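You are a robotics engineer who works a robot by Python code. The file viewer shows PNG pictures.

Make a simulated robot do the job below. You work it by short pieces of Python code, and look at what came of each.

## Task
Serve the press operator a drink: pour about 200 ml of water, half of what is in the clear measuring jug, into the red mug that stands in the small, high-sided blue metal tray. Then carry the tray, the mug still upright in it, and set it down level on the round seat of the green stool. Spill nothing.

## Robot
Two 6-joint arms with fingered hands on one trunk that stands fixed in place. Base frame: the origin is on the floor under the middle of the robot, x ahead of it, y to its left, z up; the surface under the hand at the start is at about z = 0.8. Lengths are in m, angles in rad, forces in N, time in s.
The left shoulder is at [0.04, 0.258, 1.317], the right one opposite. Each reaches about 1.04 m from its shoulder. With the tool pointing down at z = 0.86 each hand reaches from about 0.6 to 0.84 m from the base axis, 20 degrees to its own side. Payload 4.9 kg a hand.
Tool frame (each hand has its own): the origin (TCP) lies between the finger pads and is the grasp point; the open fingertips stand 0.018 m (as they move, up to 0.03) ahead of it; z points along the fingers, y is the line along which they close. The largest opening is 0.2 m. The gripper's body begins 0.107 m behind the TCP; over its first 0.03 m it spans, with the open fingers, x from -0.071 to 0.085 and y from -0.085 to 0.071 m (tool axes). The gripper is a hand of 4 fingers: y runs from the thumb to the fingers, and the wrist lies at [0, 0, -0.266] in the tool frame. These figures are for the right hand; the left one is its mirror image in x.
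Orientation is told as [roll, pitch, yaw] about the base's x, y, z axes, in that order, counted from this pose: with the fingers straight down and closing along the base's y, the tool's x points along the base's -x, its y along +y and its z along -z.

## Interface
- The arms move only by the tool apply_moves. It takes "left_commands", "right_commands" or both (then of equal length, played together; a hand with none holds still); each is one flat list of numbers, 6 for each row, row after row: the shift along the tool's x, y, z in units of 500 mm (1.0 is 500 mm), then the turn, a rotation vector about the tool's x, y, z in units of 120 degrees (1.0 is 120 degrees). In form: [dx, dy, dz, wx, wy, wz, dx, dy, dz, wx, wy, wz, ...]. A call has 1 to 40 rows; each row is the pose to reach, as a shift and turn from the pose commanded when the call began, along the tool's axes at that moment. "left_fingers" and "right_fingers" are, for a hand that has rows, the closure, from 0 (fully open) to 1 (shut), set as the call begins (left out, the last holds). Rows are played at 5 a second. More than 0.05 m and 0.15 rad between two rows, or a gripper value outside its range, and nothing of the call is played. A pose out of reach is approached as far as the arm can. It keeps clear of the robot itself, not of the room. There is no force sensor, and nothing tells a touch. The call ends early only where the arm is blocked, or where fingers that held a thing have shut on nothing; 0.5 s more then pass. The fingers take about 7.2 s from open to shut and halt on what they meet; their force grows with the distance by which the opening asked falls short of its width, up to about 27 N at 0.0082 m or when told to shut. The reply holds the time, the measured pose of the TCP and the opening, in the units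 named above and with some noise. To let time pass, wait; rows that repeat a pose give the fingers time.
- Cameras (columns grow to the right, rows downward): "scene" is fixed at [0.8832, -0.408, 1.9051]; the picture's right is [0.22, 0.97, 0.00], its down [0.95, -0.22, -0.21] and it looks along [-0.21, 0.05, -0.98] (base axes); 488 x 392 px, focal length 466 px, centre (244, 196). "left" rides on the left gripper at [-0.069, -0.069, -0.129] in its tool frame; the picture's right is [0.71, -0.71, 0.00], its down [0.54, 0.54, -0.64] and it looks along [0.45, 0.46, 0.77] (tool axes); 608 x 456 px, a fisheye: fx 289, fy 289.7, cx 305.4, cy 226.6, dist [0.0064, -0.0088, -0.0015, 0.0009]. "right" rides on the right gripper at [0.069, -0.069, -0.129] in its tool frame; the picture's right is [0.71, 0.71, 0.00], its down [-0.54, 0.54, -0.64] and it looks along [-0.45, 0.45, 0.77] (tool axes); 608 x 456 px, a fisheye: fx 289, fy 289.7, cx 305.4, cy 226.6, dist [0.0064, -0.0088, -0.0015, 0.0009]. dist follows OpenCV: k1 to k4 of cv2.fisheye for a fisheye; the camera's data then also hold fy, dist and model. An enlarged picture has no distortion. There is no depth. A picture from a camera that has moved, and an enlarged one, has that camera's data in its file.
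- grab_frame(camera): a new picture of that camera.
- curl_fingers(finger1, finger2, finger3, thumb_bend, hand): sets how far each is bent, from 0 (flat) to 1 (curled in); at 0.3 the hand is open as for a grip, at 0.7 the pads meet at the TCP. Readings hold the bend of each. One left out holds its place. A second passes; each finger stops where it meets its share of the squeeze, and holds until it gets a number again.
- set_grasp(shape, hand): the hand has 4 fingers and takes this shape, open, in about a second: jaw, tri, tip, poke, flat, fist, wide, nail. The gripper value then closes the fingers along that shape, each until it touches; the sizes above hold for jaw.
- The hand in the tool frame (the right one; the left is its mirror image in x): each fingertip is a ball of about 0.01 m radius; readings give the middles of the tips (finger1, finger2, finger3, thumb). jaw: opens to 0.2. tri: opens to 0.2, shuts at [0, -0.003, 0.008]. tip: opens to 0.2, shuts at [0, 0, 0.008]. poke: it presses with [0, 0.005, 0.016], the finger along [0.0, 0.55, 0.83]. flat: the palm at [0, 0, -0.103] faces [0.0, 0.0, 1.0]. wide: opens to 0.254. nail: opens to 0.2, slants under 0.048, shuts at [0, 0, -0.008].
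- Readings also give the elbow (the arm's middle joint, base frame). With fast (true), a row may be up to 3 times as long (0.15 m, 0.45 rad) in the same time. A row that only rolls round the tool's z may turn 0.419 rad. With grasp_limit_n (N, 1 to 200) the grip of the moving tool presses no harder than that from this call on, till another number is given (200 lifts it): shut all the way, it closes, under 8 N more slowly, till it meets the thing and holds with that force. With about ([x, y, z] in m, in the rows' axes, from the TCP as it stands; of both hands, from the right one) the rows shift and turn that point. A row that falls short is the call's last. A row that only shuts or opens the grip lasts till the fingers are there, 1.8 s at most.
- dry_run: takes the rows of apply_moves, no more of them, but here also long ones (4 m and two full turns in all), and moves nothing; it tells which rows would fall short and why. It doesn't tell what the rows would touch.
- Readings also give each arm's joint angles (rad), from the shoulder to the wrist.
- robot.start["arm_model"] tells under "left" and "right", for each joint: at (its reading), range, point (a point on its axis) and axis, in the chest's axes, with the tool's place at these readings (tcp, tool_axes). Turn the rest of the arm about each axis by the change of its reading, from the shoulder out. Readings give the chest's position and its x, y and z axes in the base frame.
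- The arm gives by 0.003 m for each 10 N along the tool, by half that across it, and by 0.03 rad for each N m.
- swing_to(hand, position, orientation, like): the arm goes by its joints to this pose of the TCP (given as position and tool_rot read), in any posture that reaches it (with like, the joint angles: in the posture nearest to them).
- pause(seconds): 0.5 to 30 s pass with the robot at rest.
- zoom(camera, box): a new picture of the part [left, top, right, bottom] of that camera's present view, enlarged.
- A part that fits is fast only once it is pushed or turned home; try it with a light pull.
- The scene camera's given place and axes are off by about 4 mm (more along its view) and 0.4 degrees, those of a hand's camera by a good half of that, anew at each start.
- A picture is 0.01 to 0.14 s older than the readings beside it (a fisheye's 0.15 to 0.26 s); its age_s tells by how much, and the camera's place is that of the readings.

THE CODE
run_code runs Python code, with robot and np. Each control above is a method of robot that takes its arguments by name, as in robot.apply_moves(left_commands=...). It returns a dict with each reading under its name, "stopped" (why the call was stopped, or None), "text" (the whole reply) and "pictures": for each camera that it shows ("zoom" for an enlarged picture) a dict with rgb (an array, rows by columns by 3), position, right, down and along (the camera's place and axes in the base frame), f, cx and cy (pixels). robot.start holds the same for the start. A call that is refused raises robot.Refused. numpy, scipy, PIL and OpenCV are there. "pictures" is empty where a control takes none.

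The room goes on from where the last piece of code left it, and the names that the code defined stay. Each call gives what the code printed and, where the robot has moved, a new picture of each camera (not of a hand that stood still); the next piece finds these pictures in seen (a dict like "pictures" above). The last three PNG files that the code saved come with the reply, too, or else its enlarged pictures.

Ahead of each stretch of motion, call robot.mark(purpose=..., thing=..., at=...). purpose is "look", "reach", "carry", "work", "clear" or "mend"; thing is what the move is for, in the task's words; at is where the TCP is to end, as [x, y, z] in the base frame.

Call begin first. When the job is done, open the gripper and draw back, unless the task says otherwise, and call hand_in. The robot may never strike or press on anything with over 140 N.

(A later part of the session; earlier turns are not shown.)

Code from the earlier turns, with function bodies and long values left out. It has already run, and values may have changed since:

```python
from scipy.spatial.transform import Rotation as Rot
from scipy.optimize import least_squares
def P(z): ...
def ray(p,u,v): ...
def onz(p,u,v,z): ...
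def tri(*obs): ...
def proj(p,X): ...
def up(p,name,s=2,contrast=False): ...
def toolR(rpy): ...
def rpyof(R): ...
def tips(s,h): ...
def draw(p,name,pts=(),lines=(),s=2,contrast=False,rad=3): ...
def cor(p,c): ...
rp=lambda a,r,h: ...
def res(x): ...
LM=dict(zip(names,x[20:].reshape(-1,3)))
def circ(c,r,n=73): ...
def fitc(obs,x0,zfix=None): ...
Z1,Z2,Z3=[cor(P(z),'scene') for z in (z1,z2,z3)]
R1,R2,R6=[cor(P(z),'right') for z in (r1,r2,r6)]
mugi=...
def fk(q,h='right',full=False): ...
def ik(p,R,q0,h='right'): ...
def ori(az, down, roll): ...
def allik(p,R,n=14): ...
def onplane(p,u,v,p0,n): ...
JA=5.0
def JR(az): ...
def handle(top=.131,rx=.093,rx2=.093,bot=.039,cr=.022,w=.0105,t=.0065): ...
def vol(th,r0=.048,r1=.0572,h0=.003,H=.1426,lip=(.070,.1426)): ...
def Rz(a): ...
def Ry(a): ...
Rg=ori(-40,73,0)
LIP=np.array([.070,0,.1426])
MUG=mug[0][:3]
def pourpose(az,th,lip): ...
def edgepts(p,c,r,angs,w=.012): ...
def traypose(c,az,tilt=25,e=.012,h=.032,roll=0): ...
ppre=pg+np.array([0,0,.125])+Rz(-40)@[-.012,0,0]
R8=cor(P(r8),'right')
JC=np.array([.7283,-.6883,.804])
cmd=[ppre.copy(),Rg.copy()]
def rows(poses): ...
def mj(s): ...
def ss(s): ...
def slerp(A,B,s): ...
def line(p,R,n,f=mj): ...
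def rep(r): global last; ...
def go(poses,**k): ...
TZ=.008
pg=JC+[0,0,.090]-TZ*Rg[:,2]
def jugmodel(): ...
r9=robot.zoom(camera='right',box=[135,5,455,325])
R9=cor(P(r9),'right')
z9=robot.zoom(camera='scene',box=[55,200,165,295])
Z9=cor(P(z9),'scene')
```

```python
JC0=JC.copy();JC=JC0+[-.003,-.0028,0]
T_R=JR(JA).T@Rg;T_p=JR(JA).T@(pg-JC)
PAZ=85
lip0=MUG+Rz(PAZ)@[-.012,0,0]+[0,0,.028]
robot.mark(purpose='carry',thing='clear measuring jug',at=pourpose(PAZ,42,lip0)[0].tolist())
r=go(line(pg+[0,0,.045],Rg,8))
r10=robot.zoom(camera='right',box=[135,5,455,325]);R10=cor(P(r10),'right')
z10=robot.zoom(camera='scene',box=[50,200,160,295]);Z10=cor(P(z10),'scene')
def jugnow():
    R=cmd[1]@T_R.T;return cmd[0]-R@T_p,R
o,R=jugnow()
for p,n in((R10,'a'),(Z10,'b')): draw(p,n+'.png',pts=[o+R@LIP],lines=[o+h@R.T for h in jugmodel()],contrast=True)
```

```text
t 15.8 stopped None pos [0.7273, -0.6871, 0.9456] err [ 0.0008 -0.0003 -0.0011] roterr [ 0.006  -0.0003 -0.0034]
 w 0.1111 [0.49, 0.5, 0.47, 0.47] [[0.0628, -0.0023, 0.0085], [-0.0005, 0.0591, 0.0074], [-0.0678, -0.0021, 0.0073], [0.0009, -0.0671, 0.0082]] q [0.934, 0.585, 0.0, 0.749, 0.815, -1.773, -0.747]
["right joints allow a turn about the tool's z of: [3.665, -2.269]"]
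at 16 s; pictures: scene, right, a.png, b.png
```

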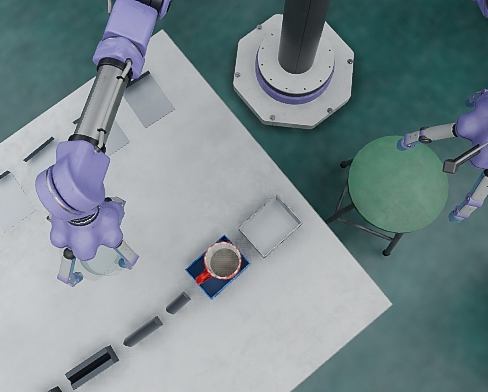

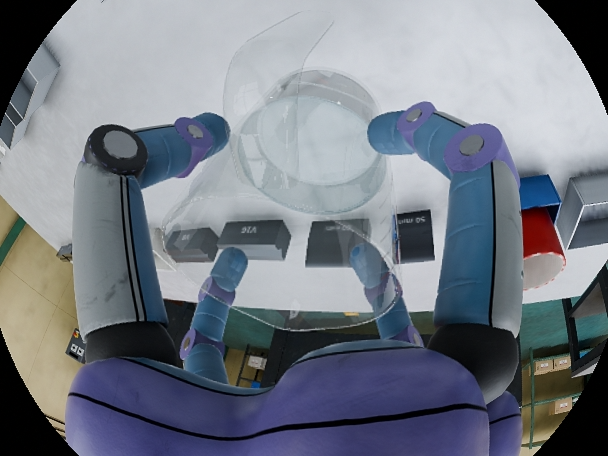

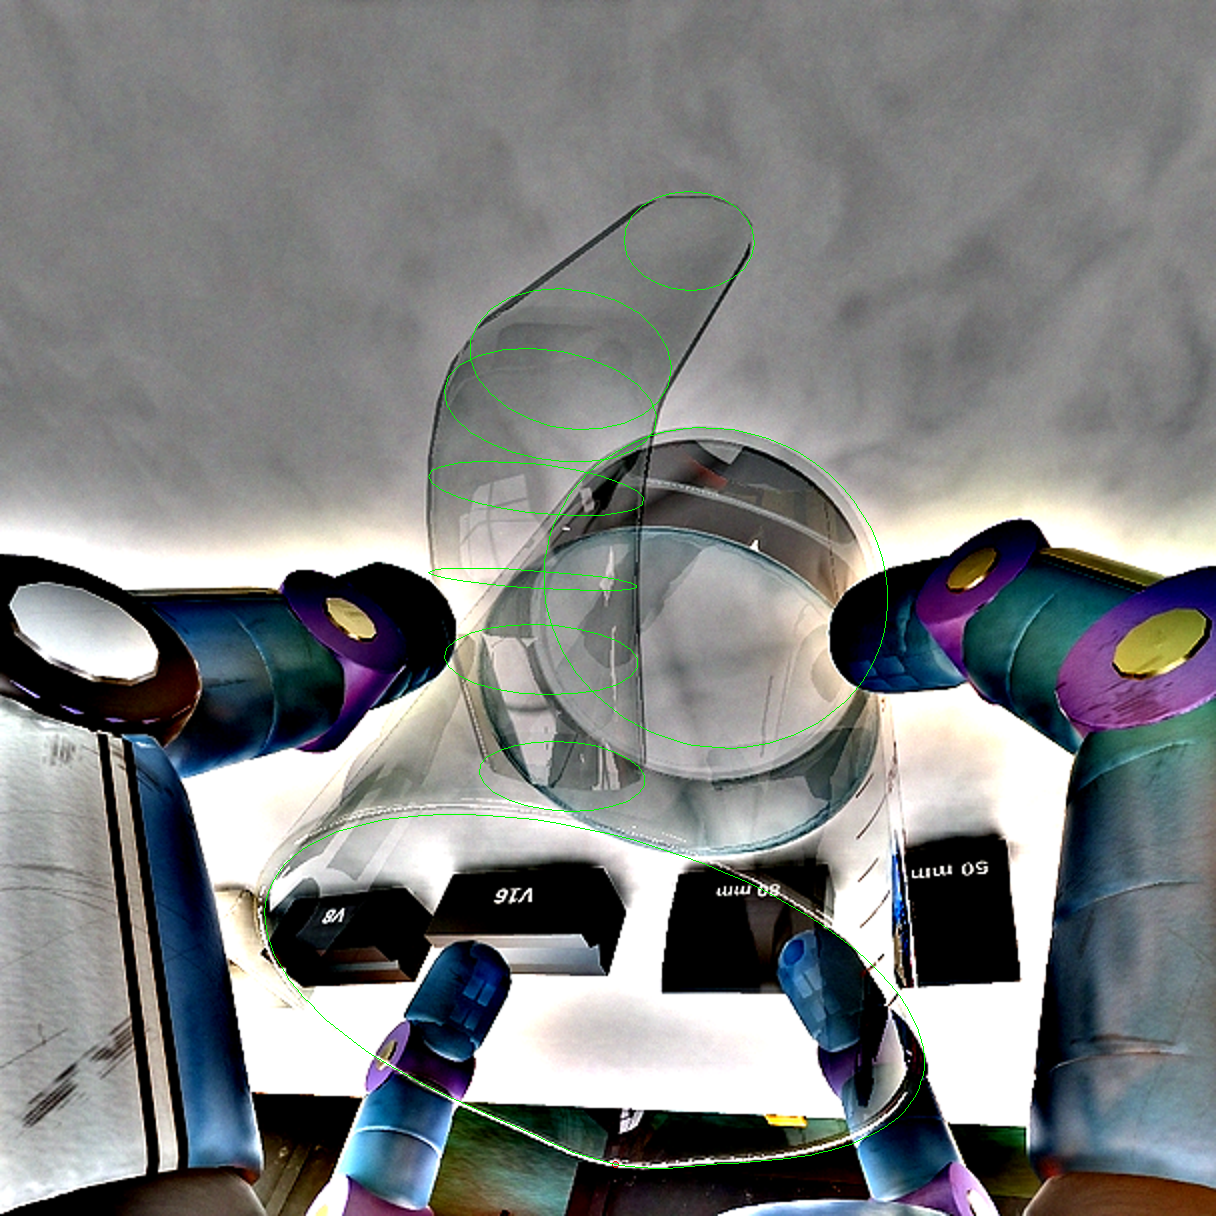

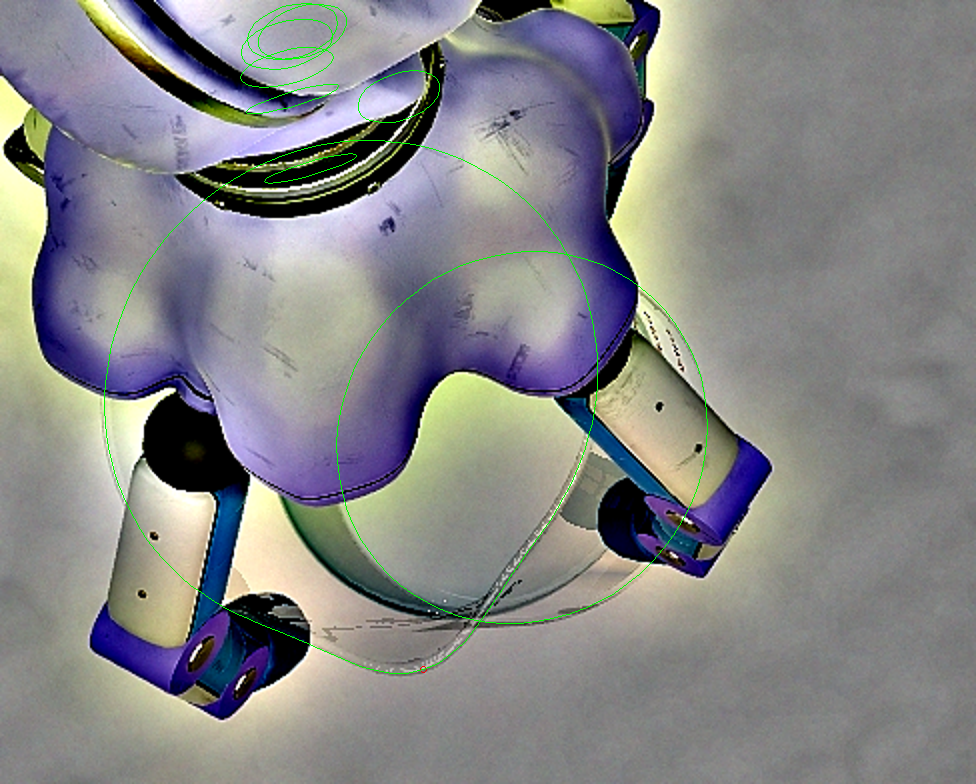

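```python
from scipy.spatial import cKDTree
mh=tri((Z1,178/2,603/2),(R2,290/2,770/2));print('mug handle',mh)
print('punch',tri((Z1,87/2,663/2),(R2,80/2,828/2)),tri((R1,574,577),(R2,40,414)),tri((R1,574,577),(R8,1043/2,1193/2)))
Cc=onz(Z1,267/2,717/2,.847)
def seg(a,b,n=40): return np.linspace(a,b,n)
hd=(mh[0]-MUG)*[1,1,0];hd/=np.linalg.norm(hd);hs=np.array([-hd[1],hd[0],0])
OB=np.vstack([circ(MUG,.0397),seg(LM['A'],LM['D']),seg(LM['D'],Cc),seg(Cc,LM['B']),seg([.85,-.54,.86],[.93,-.70,.86],80)]+
 [seg(MUG+hd*.04+hs*s-[0,0,.006],MUG+hd*.066+hs*s-[0,0,.006]) for s in(-.008,.008)]+[seg(MUG+hd*.066+hs*s-[0,0,.006],MUG+hd*.08+hs*s-[0,0,.022]) for s in(-.008,.008)])
def jugsurf():
    a=np.linspace(-np.pi,np.pi,121);o=[]
    for z in np.linspace(0,.1426,50):
        rr=.0505+.0085*z/.1426+.0116*np.exp(-(a/.33)**2)*max(0,(z-.10)/.0426);o.append(np.stack([rr*np.cos(a),rr*np.sin(a),0*a+z],1))
    return np.vstack(o)
JS=jugsurf();tree=cKDTree(OB)
def check(poses,step=3):
    q=np.array(last['right_joint angles'])
    for i,(p,R) in enumerate(poses):
        q,e=ik(p,R,q);Rj=R@T_R.T;X=p-Rj@T_p+JS@Rj.T
        if i%step==0 or i==len(poses)-1: print(i,p,q,round(e,4),'clear',tree.query(X)[0].min().round(4),'table',(X[:,2].min()-.804).round(4))
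o,R=jugnow();lipS=o+R@LIP;N=28;path=[]
for i in range(1,N+1):
    s=mj(i/N);lip=lipS+(lip0-lipS)*s;lip[2]=lipS[2]+(lip0[2]-lipS[2])*s**2.2
    path.append(pourpose(JA+(PAZ-JA)*mj(i/N/.9),42*s**1.5,lip))
check(path)
check([pourpose(PAZ,t,lip0-[0,0,.008]) for t in(50,56,62,68,72)],1)
print(robot.dry_run(right_commands=rows(path+[pourpose(PAZ,t,lip0-[0,0,.008]) for t in(50,56,62,68,72)]))['text'])
```

```text
mug handle (array([ 0.8344, -0.5098,  0.8652]), [0.0008, 0.0008])
punch (array([ 0.8474, -0.5421,  0.8768]), [0.001, 0.001]) (array([ 0.3991, -0.5911,  1.2692]), [0.0, 0.0]) (array([ 0.8716, -0.5391,  0.8552]), [0.0001, 0.0001])
0 [ 0.7265 -0.6868  0.9467] [ 0.9337  0.5841  0.      0.7484  0.8096 -1.7705 -0.7515] 0.0 clear 0.124 table 0.045
3 [ 0.7267 -0.6844  0.9468] [ 0.9279  0.5866  0.      0.7574  0.8262 -1.7746 -0.7905] 0.0 clear 0.1219 table 0.045
6 [ 0.7277 -0.6762  0.9479] [ 0.9289  0.5868  0.      0.7617  0.8633 -1.7946 -0.9266] 0.0 clear 0.1153 table 0.0451
9 [ 0.732  -0.6609  0.9501] [ 0.9717  0.5638  0.      0.7158  0.865  -1.8312 -1.1647] 0.0 clear 0.1046 table 0.0444
12 [ 0.7431 -0.639   0.9518] [ 1.047   0.5032  0.      0.6279  0.7677 -1.8504 -1.4578] 0.0 clear 0.0894 table 0.0421
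15 [ 0.7606 -0.6104  0.9512] [ 1.0764  0.4181  0.      0.6014  0.6028 -1.8379 -1.7183] 0.0 clear 0.0674 table 0.0385
18 [ 0.7778 -0.5787  0.948 ] [ 1.0297  0.3315  0.      0.6792  0.4369 -1.819  -1.8888] 0.0 clear 0.0429 table 0.0351
21 [ 0.7878 -0.5524  0.9439] [ 0.9727  0.2617  0.      0.7592  0.2927 -1.7962 -1.9659] 0.0 clear 0.02 table 0.0327
24 [ 0.7901 -0.5385  0.9412] [ 0.9476  0.2228  0.      0.7874  0.2078 -1.7884 -1.9688] 0.0 clear 0.009 table 0.0316
27 [ 0.7902 -0.536   0.9407] [ 0.9442  0.2153  0.      0.7902  0.1914 -1.7882 -1.9646] 0.0 clear 0.0073 table 0.0314
0 [ 0.7904 -0.5335  0.9439] [ 0.929   0.1659  0.      0.7838  0.0052 -1.7601 -1.95  ] 0.0 clear 0.0078 table 0.0396
1 [ 0.7907 -0.5306  0.9519] [ 0.9235  0.1306  0.      0.7746 -0.13   -1.749  -1.9353] 0.0 clear 0.0113 table 0.0528
2 [ 0.791  -0.5269  0.9597] [ 0.9213  0.0968  0.      0.752  -0.2665 -1.735  -1.9155] 0.0 clear 0.0145 table 0.0666
3 [ 0.7914 -0.5225  0.967 ] [ 0.9234  0.0654  0.      0.7148 -0.4028 -1.7209 -1.8875] 0.0 clear 0.0177 table 0.081
4 [ 0.7917 -0.5191  0.9715] [ 0.928   0.0461  0.      0.6808 -0.4925 -1.7129 -1.8628] 0.0 clear 0.0196 table 0.0908
every row is in reach
right fingertips at the last pose, as now bent (base frame): [[0.749, -0.553, 1.004], [0.752, -0.509, 0.928], [0.843, -0.497, 0.931], [0.839, -0.545, 1.013]]
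at 16 s; pictures: scene
```

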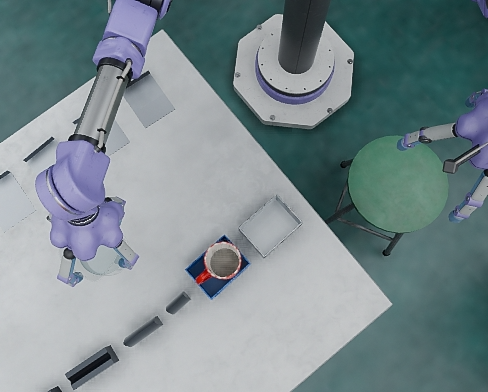

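```python
lip0=MUG+Rz(PAZ)@[-.012,0,0]+[0,0,.032];N=30;path=[]
for i in range(1,N+1):
    s=mj(i/N);lip=lipS+(lip0-lipS)*s;lip[2]=lipS[2]+(lip0[2]-lipS[2])*s**2.2
    path.append(pourpose(JA+(PAZ-JA)*mj(i/N/.9),44*s**1.5,lip))
robot.mark(purpose='carry',thing='clear measuring jug',at=path[-1][0].tolist())
r=go(path)
def look_jug():
    global RJ,ZJ
    RJ=cor(P(robot.zoom(camera='right',box=[135,45,455,365])),'right')
    ZJ=cor(P(robot.zoom(camera='scene',box=[120,190,280,320])),'scene')
    o,R=jugnow()
    for p,n in((RJ,'a'),(ZJ,'b')): draw(p,n+'.png',pts=[o+R@LIP],lines=[o+h@R.T for h in jugmodel()]+[circ(MUG,.0397)])
look_jug()
```

```text
t 21.9 stopped None pos [0.7912, -0.5351, 0.9471] err [ 0.001   0.0004 -0.0004] roterr [ 0.0021 -0.0001 -0.0013]
 w 0.1108 [0.49, 0.5, 0.47, 0.47] [[0.0634, -0.0009, 0.0075], [-0.0002, 0.0599, 0.0076], [-0.0686, -0.0011, 0.0081], [0.0007, -0.0656, 0.0077]] q [0.946, 0.202, 0.0, 0.796, 0.154, -1.799, -1.958]
["right joints allow a turn about the tool's z of: [4.887, -1.047]"]
at 22 s; pictures: scene, right, a.png, b.png
```

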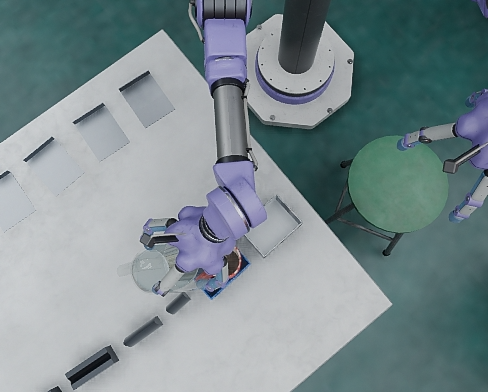

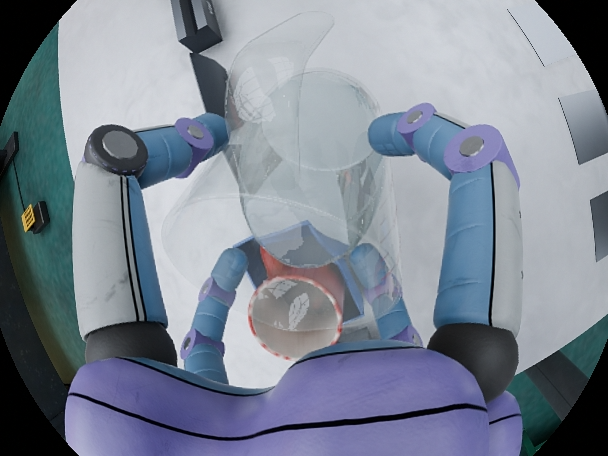

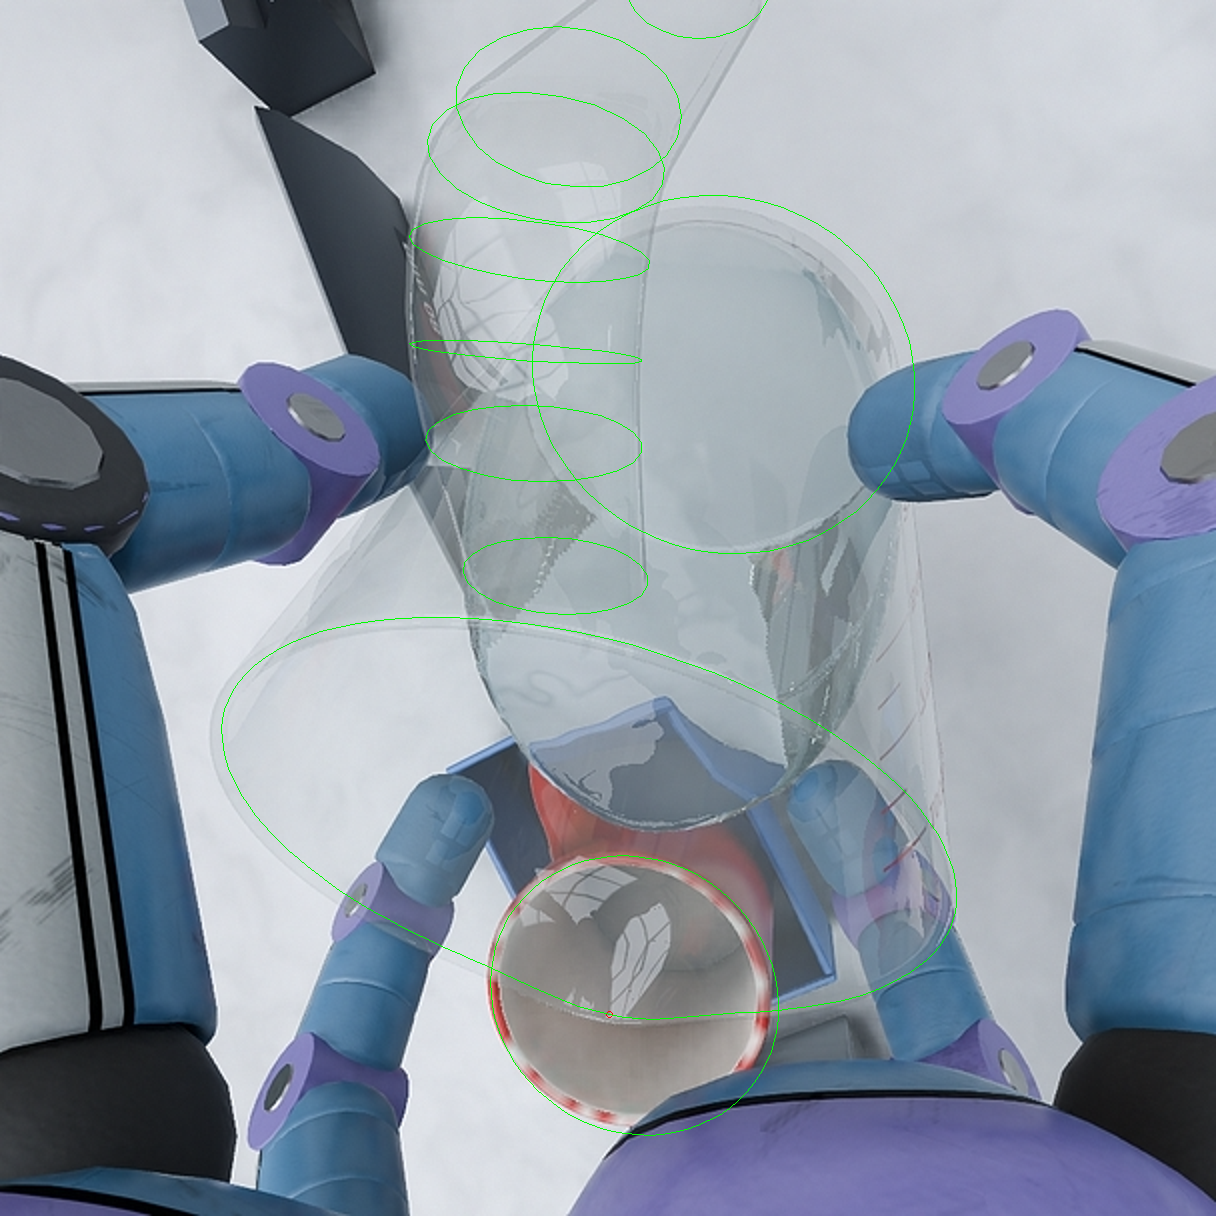

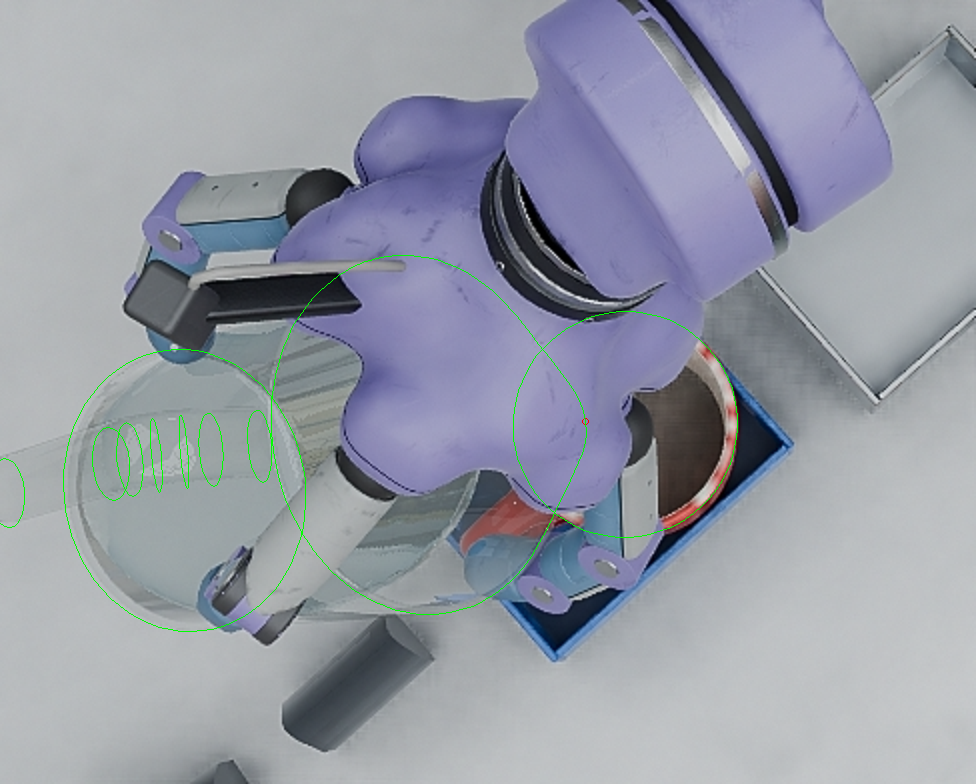

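```python
empty=cor(P(robot.zoom(camera='right',box=[240,265,350,370])),'right')
def lipat(th): return MUG+Rz(PAZ)@[-.012,0,0]+[0,0,np.interp(th,[44,53,62],[.032,.025,.022])]
from scipy.interpolate import PchipInterpolator as PC
f=PC([-1,0,1.6,5.2,7],[44,44,51,59,59])
path=[pourpose(PAZ,float(f(t)),lipat(float(f(t)))) for t in np.arange(1,32)*.2]
robot.mark(purpose='work',thing='pour water from the jug into the red mug',at=path[-1][0].tolist())
r=go(path);look_jug()
M1=cor(P(robot.zoom(camera='right',box=[235,255,365,385])),'right');up(M1,'c.png')
```

```text
t 28.9 stopped None pos [0.7905, -0.5297, 0.9583] err [-0.0003 -0.0008 -0.0006] roterr [ 0.0056  0.0024 -0.0034]
 w 0.1108 [0.49, 0.5, 0.47, 0.47] [[0.0634, -0.0009, 0.0075], [-0.0002, 0.0599, 0.0076], [-0.0686, -0.0011, 0.0081], [0.0007, -0.0663, 0.0066]] q [0.927, 0.115, 0.0, 0.768, -0.187, -1.754, -1.925]
["right joints allow a turn about the tool's z of: [4.887, -1.047]"]
at 30 s; pictures: scene, right, a.png, b.png, c.png
```

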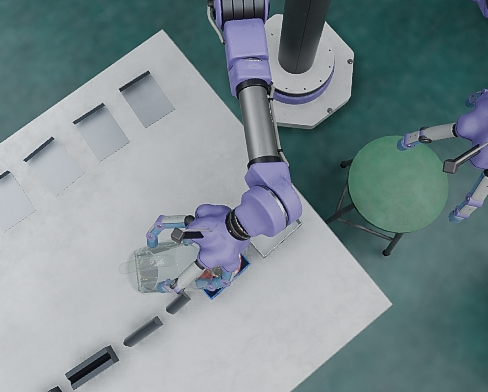

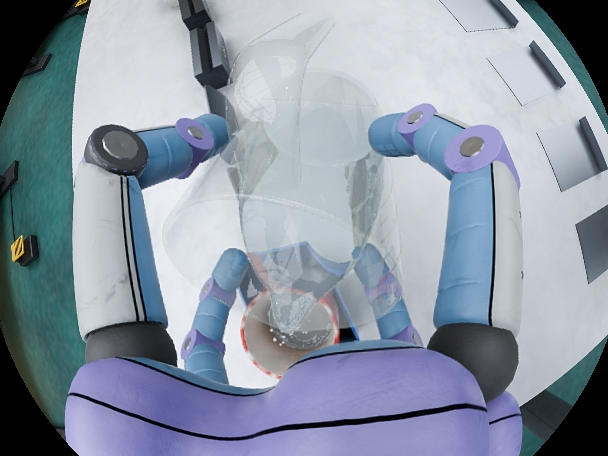

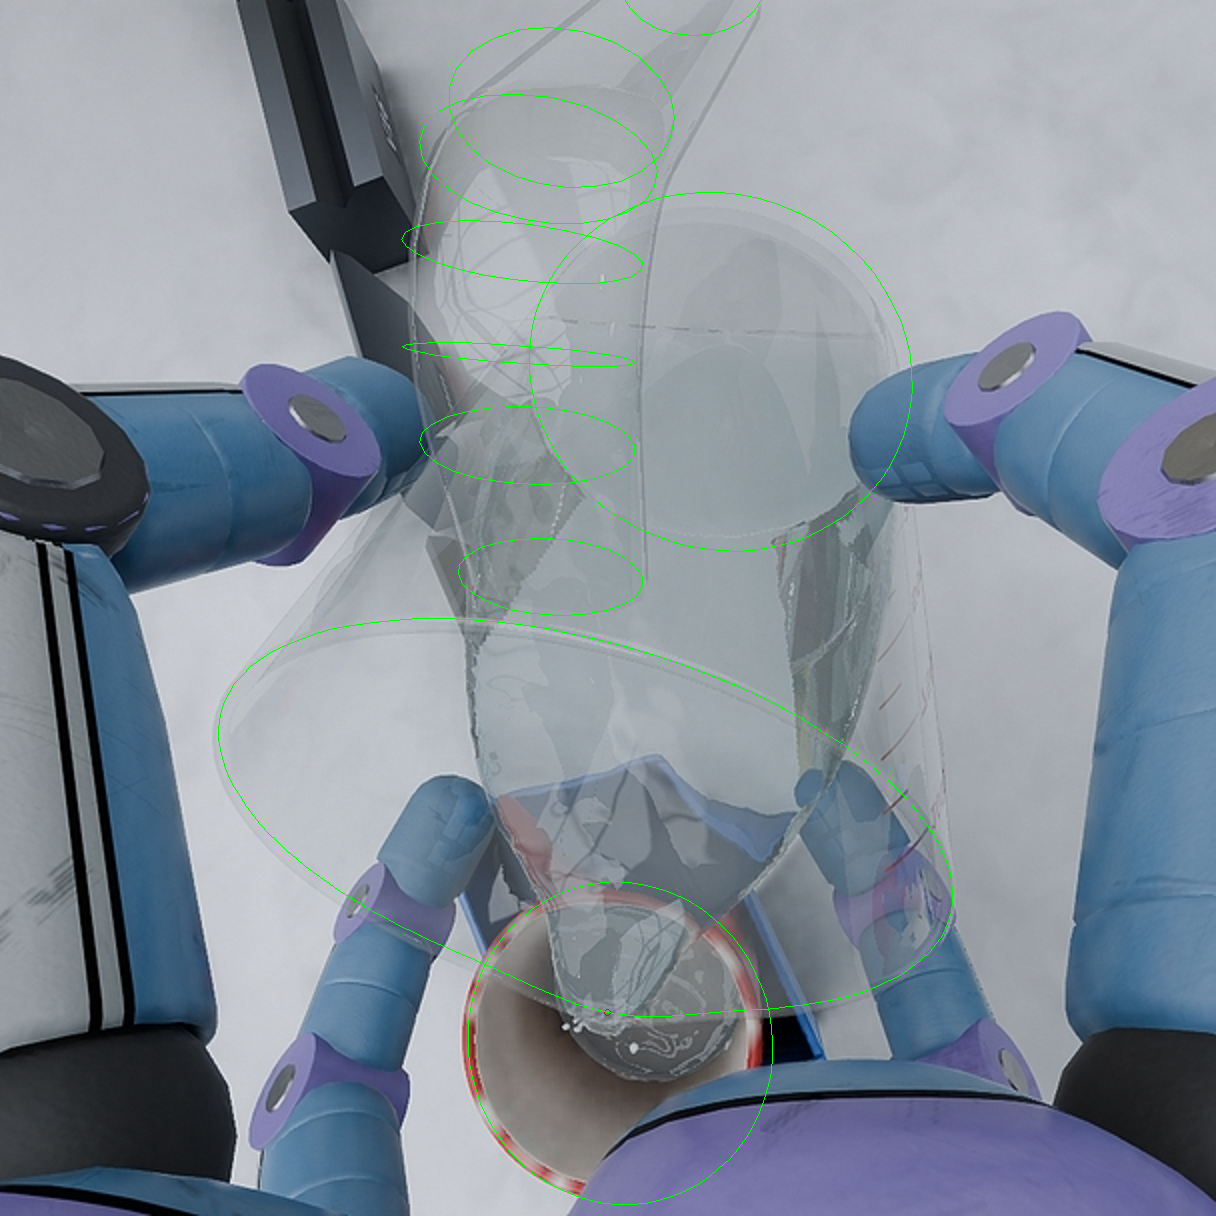

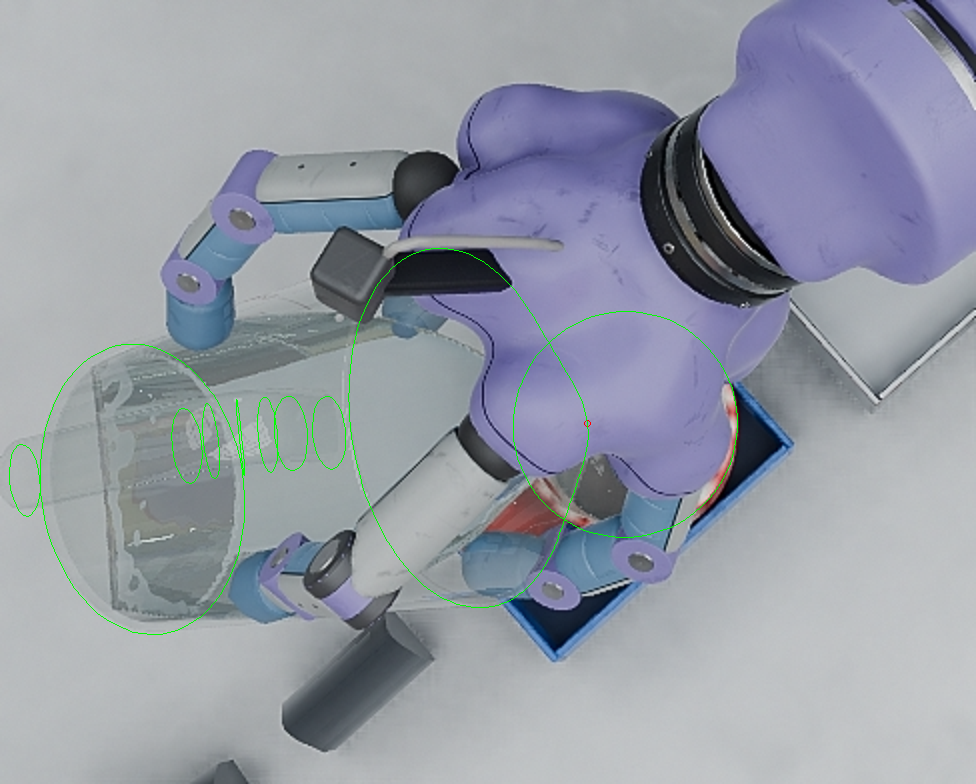

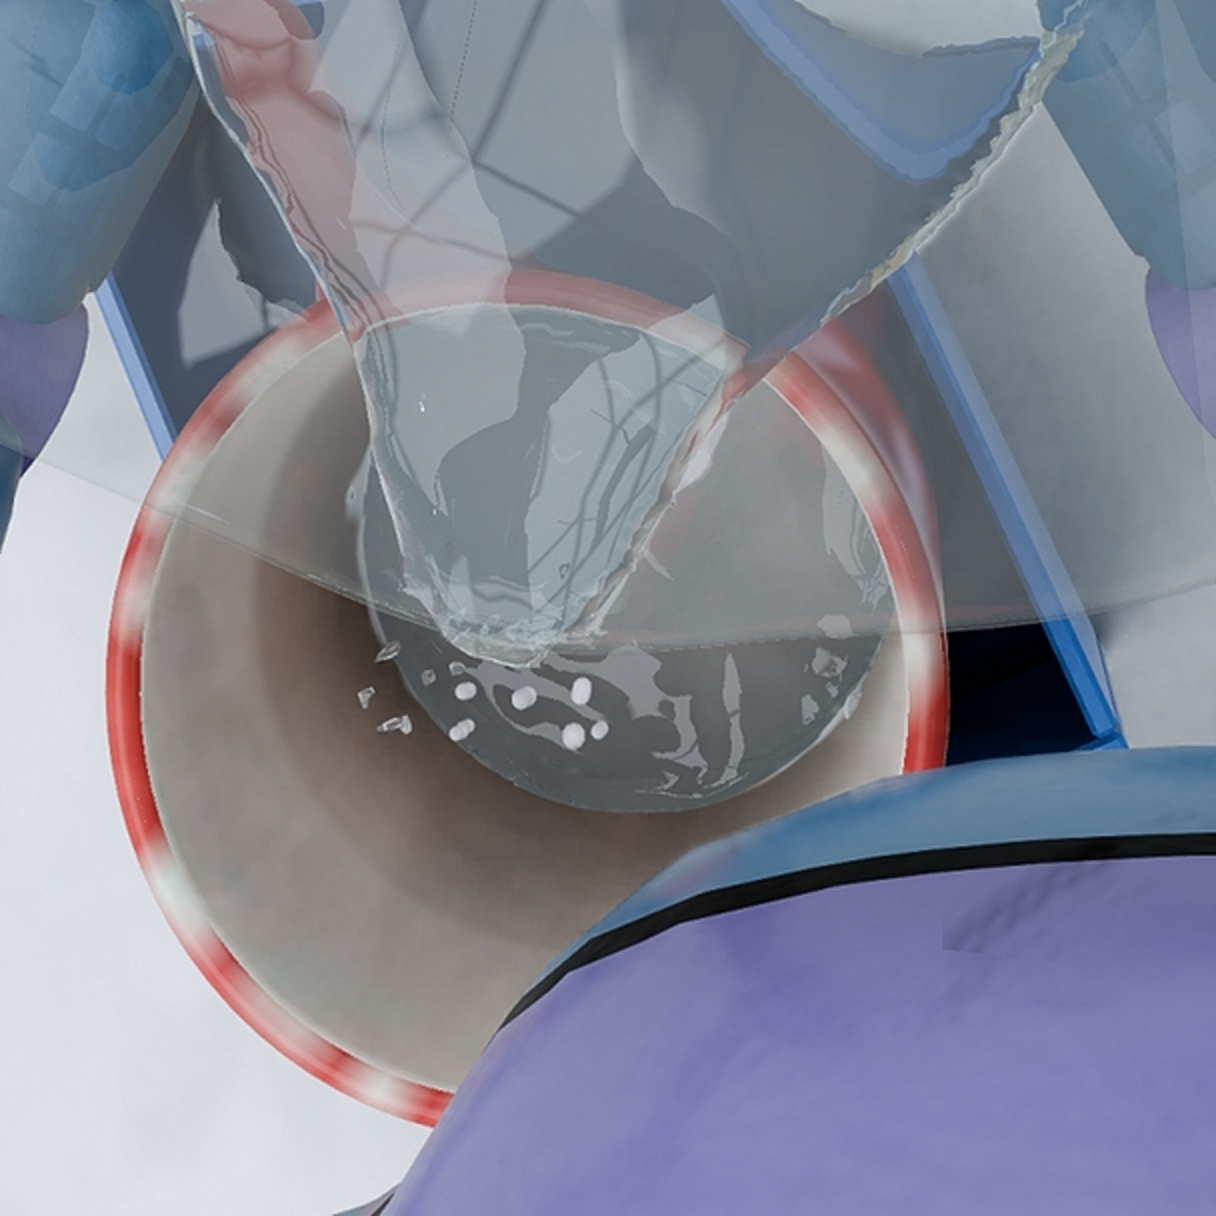

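```python
zz=robot.zoom(camera='right',box=[235,255,365,385]);M2=cor(P(zz),'right');print(zz.get('t'))
ZJ2=cor(P(robot.zoom(camera='scene',box=[115,230,205,305])),'scene')
rimI=fitc([(M1,2,[(142,690),(200,460),(300,355),(500,303),(790,405),(890,570),(908,700),(200,900),(330,1040)])],[.8,-.44,.9,.036],zfix=.9004);print(rimI)
def level(p,pts,c):
    f=lambda x:[np.linalg.norm(onz(p,u/2,v/2,x[0])[:2]-c[:2])-x[1] for u,v in pts]
    s=least_squares(f,[.85,.035]);return s.x,np.abs(s.fun).max()
print(level(M1,[(357,545),(385,660),(480,765),(635,813),(780,770),(870,665),(893,600)],rimI[0]))
up(M2,'a.png');up(ZJ2,'b.png');up(empty,'c.png',2,True)
```

```text
None
(array([ 0.8046, -0.4438,  0.9004,  0.0357]), np.float64(0.0012))
(array([0.8294, 0.0329]), np.float64(0.0006819214540928209))
at 34 s; pictures: a.png, b.png, c.png
```

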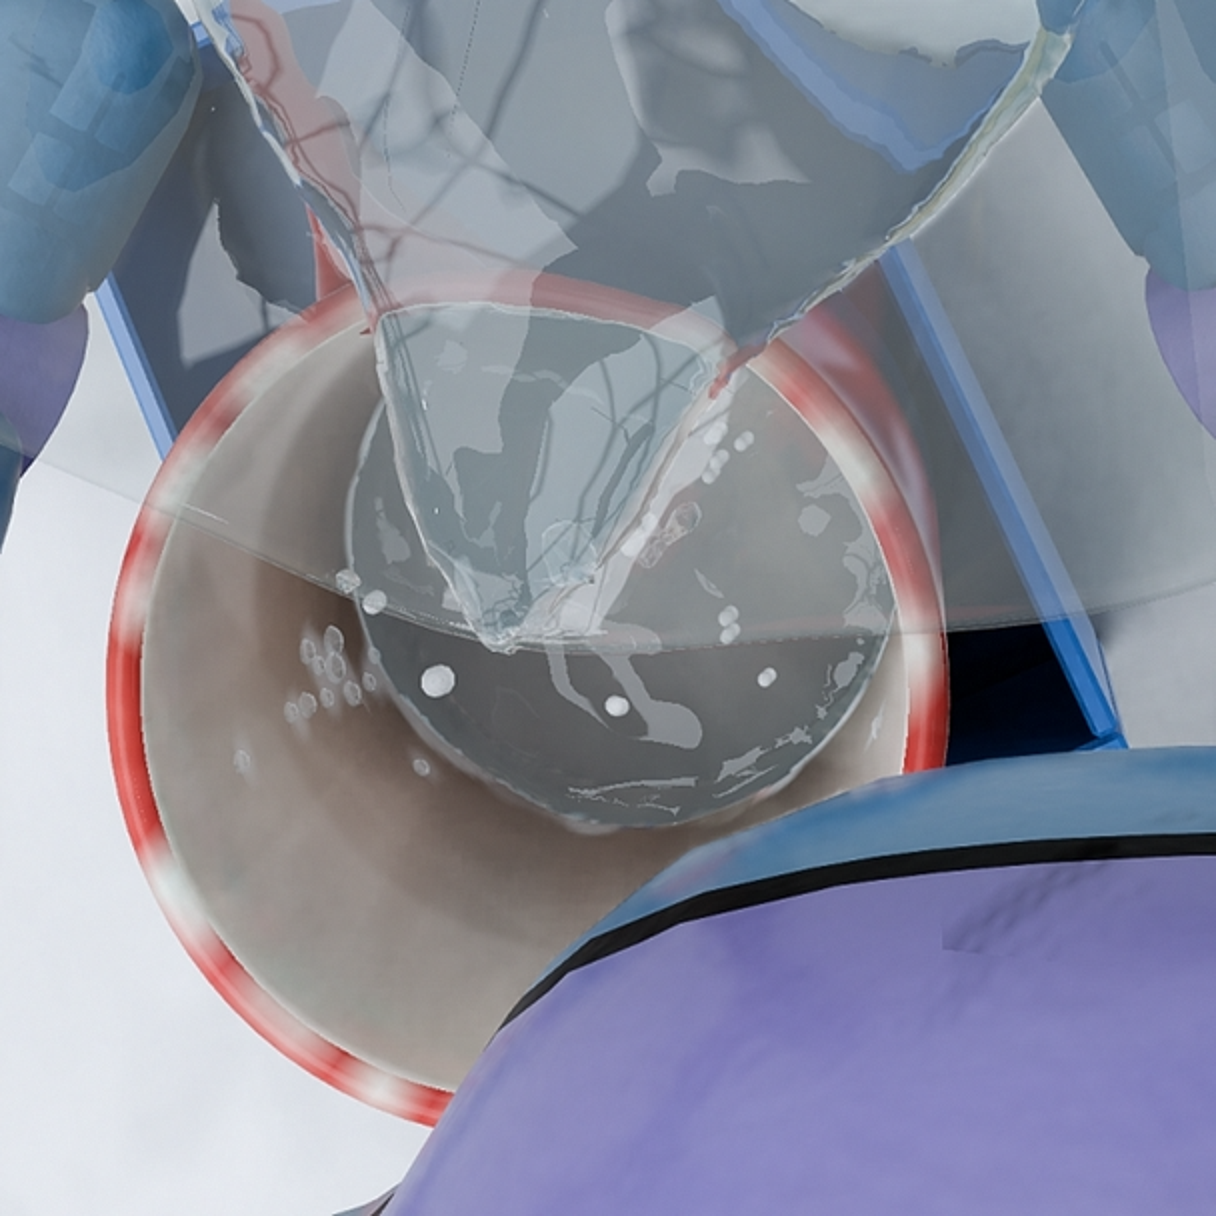

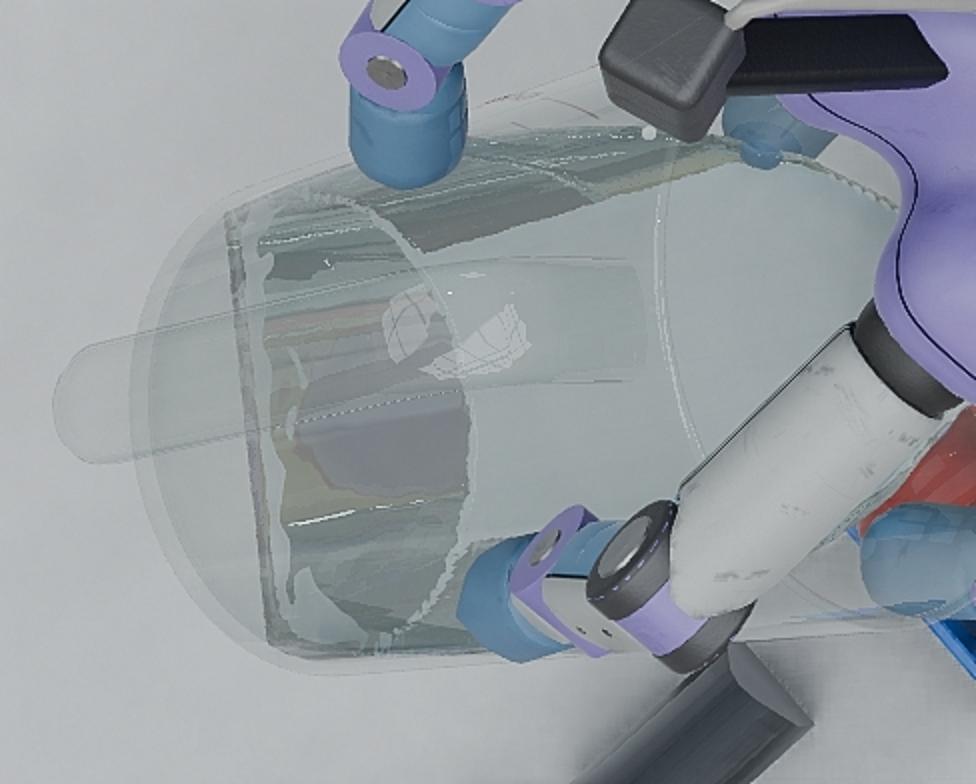

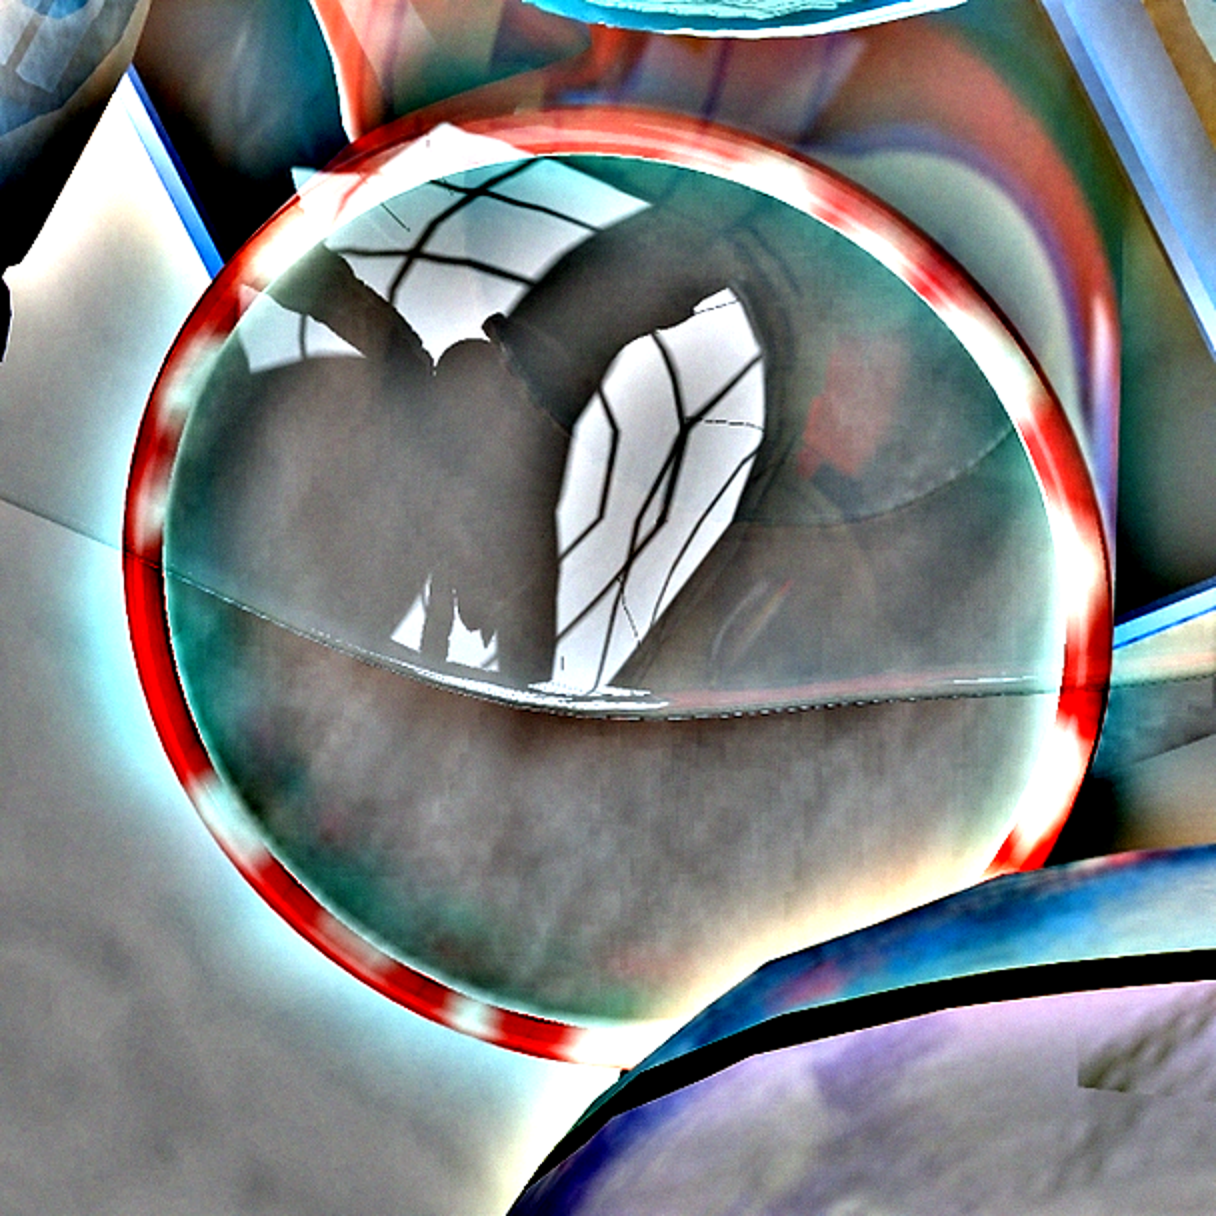

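```python
print('level',level(M2,[(345,535),(375,660),(480,780),(640,827),(790,775),(870,680),(895,610)],rimI[0]))
rimE=fitc([(empty,2,[(163,560),(230,325),(560,152),(800,205),(1000,405),(1063,640),(1020,825),(600,1022),(330,915)])],[.8,-.44,.9,.036],zfix=.9004);print(rimE)
print('bottom',level(empty,[(1012,430),(940,490),(860,520),(770,524),(560,420),(520,372)],rimE[0]))
print('bottom scene',level(Z1,[(261,475),(355,380),(449,470),(355,568),(290,406)],mugi[0]))
o,R=jugnow()
for p,L in((ZJ2,[(224,212),(265,640)]),(RJ,[(560,318),(880,335)])):
    for u,v in L: print(R.T@(onplane(p,u/2,v/2,o+R[:,2]*.003,R[:,2])-o))
print('bottom outline',[R.T@(onplane(ZJ2,u/2,v/2,o+R[:,2]*.003,R[:,2])-o) for u,v in((148,400),(470,440),(130,400))])
def volc(th,xc,r0=.048,r1=.0572,h0=.003,H=.1426):
    return vol(th,r0,r1,h0,H,lip=(xc+(H-h0)/np.tan(np.radians(th)),H))
for xc in(-.016,-.018,-.02,-.022): print(xc,[round(volc(t,xc)) for t in(58,59)])
```

```text
level (array([0.8324, 0.0334]), np.float64(0.0008865458039260601))
(array([ 0.8045, -0.4456,  0.9004,  0.0357]), np.float64(0.0004))
bottom (array([0.81  , 0.0346]), np.float64(0.0004809828508856723))
bottom scene (array([0.824 , 0.0329]), np.float64(0.0004897915833417393))
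[-0.0201  0.0434  0.003 ]
[-0.0193 -0.0412  0.003 ]
[-0.0199 -0.0398  0.003 ]
[-0.0218  0.0395  0.003 ]
bottom outline [array([-0.0452,  0.0065,  0.003 ]), array([ 0.0459, -0.0041,  0.003 ]), array([-0.05  ,  0.0066,  0.003 ])]
-0.016 [265, 277]
-0.018 [285, 298]
-0.02 [305, 319]
-0.022 [326, 341]
at 34 s; pictures: none, as the robot has not moved
```

```python
path=[pourpose(PAZ,t,lipat(t)) for t in 59+5.2*ss(np.arange(1,15)/14)]
robot.mark(purpose='work',thing='pour water from the jug into the red mug',at=path[-1][0].tolist())
r=go(path)
```

```text
t 36.8 stopped None pos [0.7917, -0.5253, 0.965] err [0.0006 0.0001 0.0006] roterr [ 0.0024 -0.0049 -0.0048]
 w 0.1108 [0.49, 0.5, 0.47, 0.47] [[0.0634, -0.0009, 0.0075], [-0.0002, 0.0599, 0.0076], [-0.0686, -0.0011, 0.0081], [0.0007, -0.0663, 0.0066]] q [0.923, 0.086, 0.0, 0.744, -0.312, -1.737, -1.902]
["right joints allow a turn about the tool's z of: [4.887, -1.047]"]
at 37 s; pictures: scene, right
```

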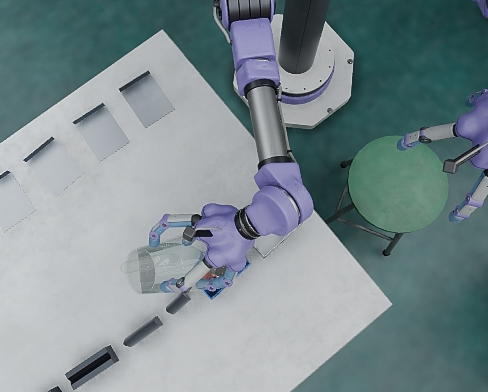

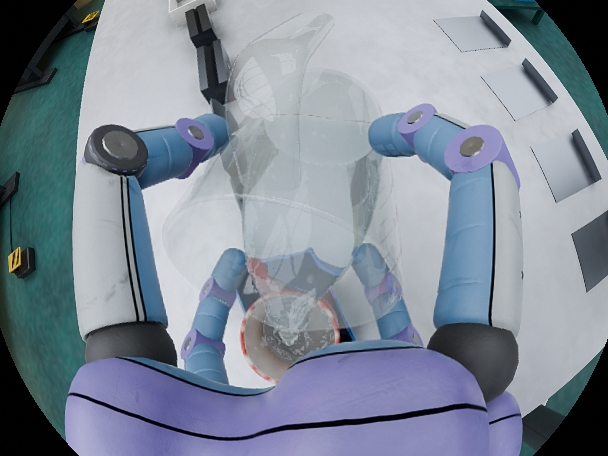

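```python
M3=cor(P(robot.zoom(camera='right',box=[235,255,365,385])),'right')
ZJ3=cor(P(robot.zoom(camera='scene',box=[115,230,205,305])),'scene')
RJ3=cor(P(robot.zoom(camera='right',box=[215,45,415,245])),'right')
up(M3,'a.png');up(ZJ3,'b.png');up(RJ3,'c.png',2,True)
```

```text
at 41 s; pictures: a.png, b.png, c.png
```

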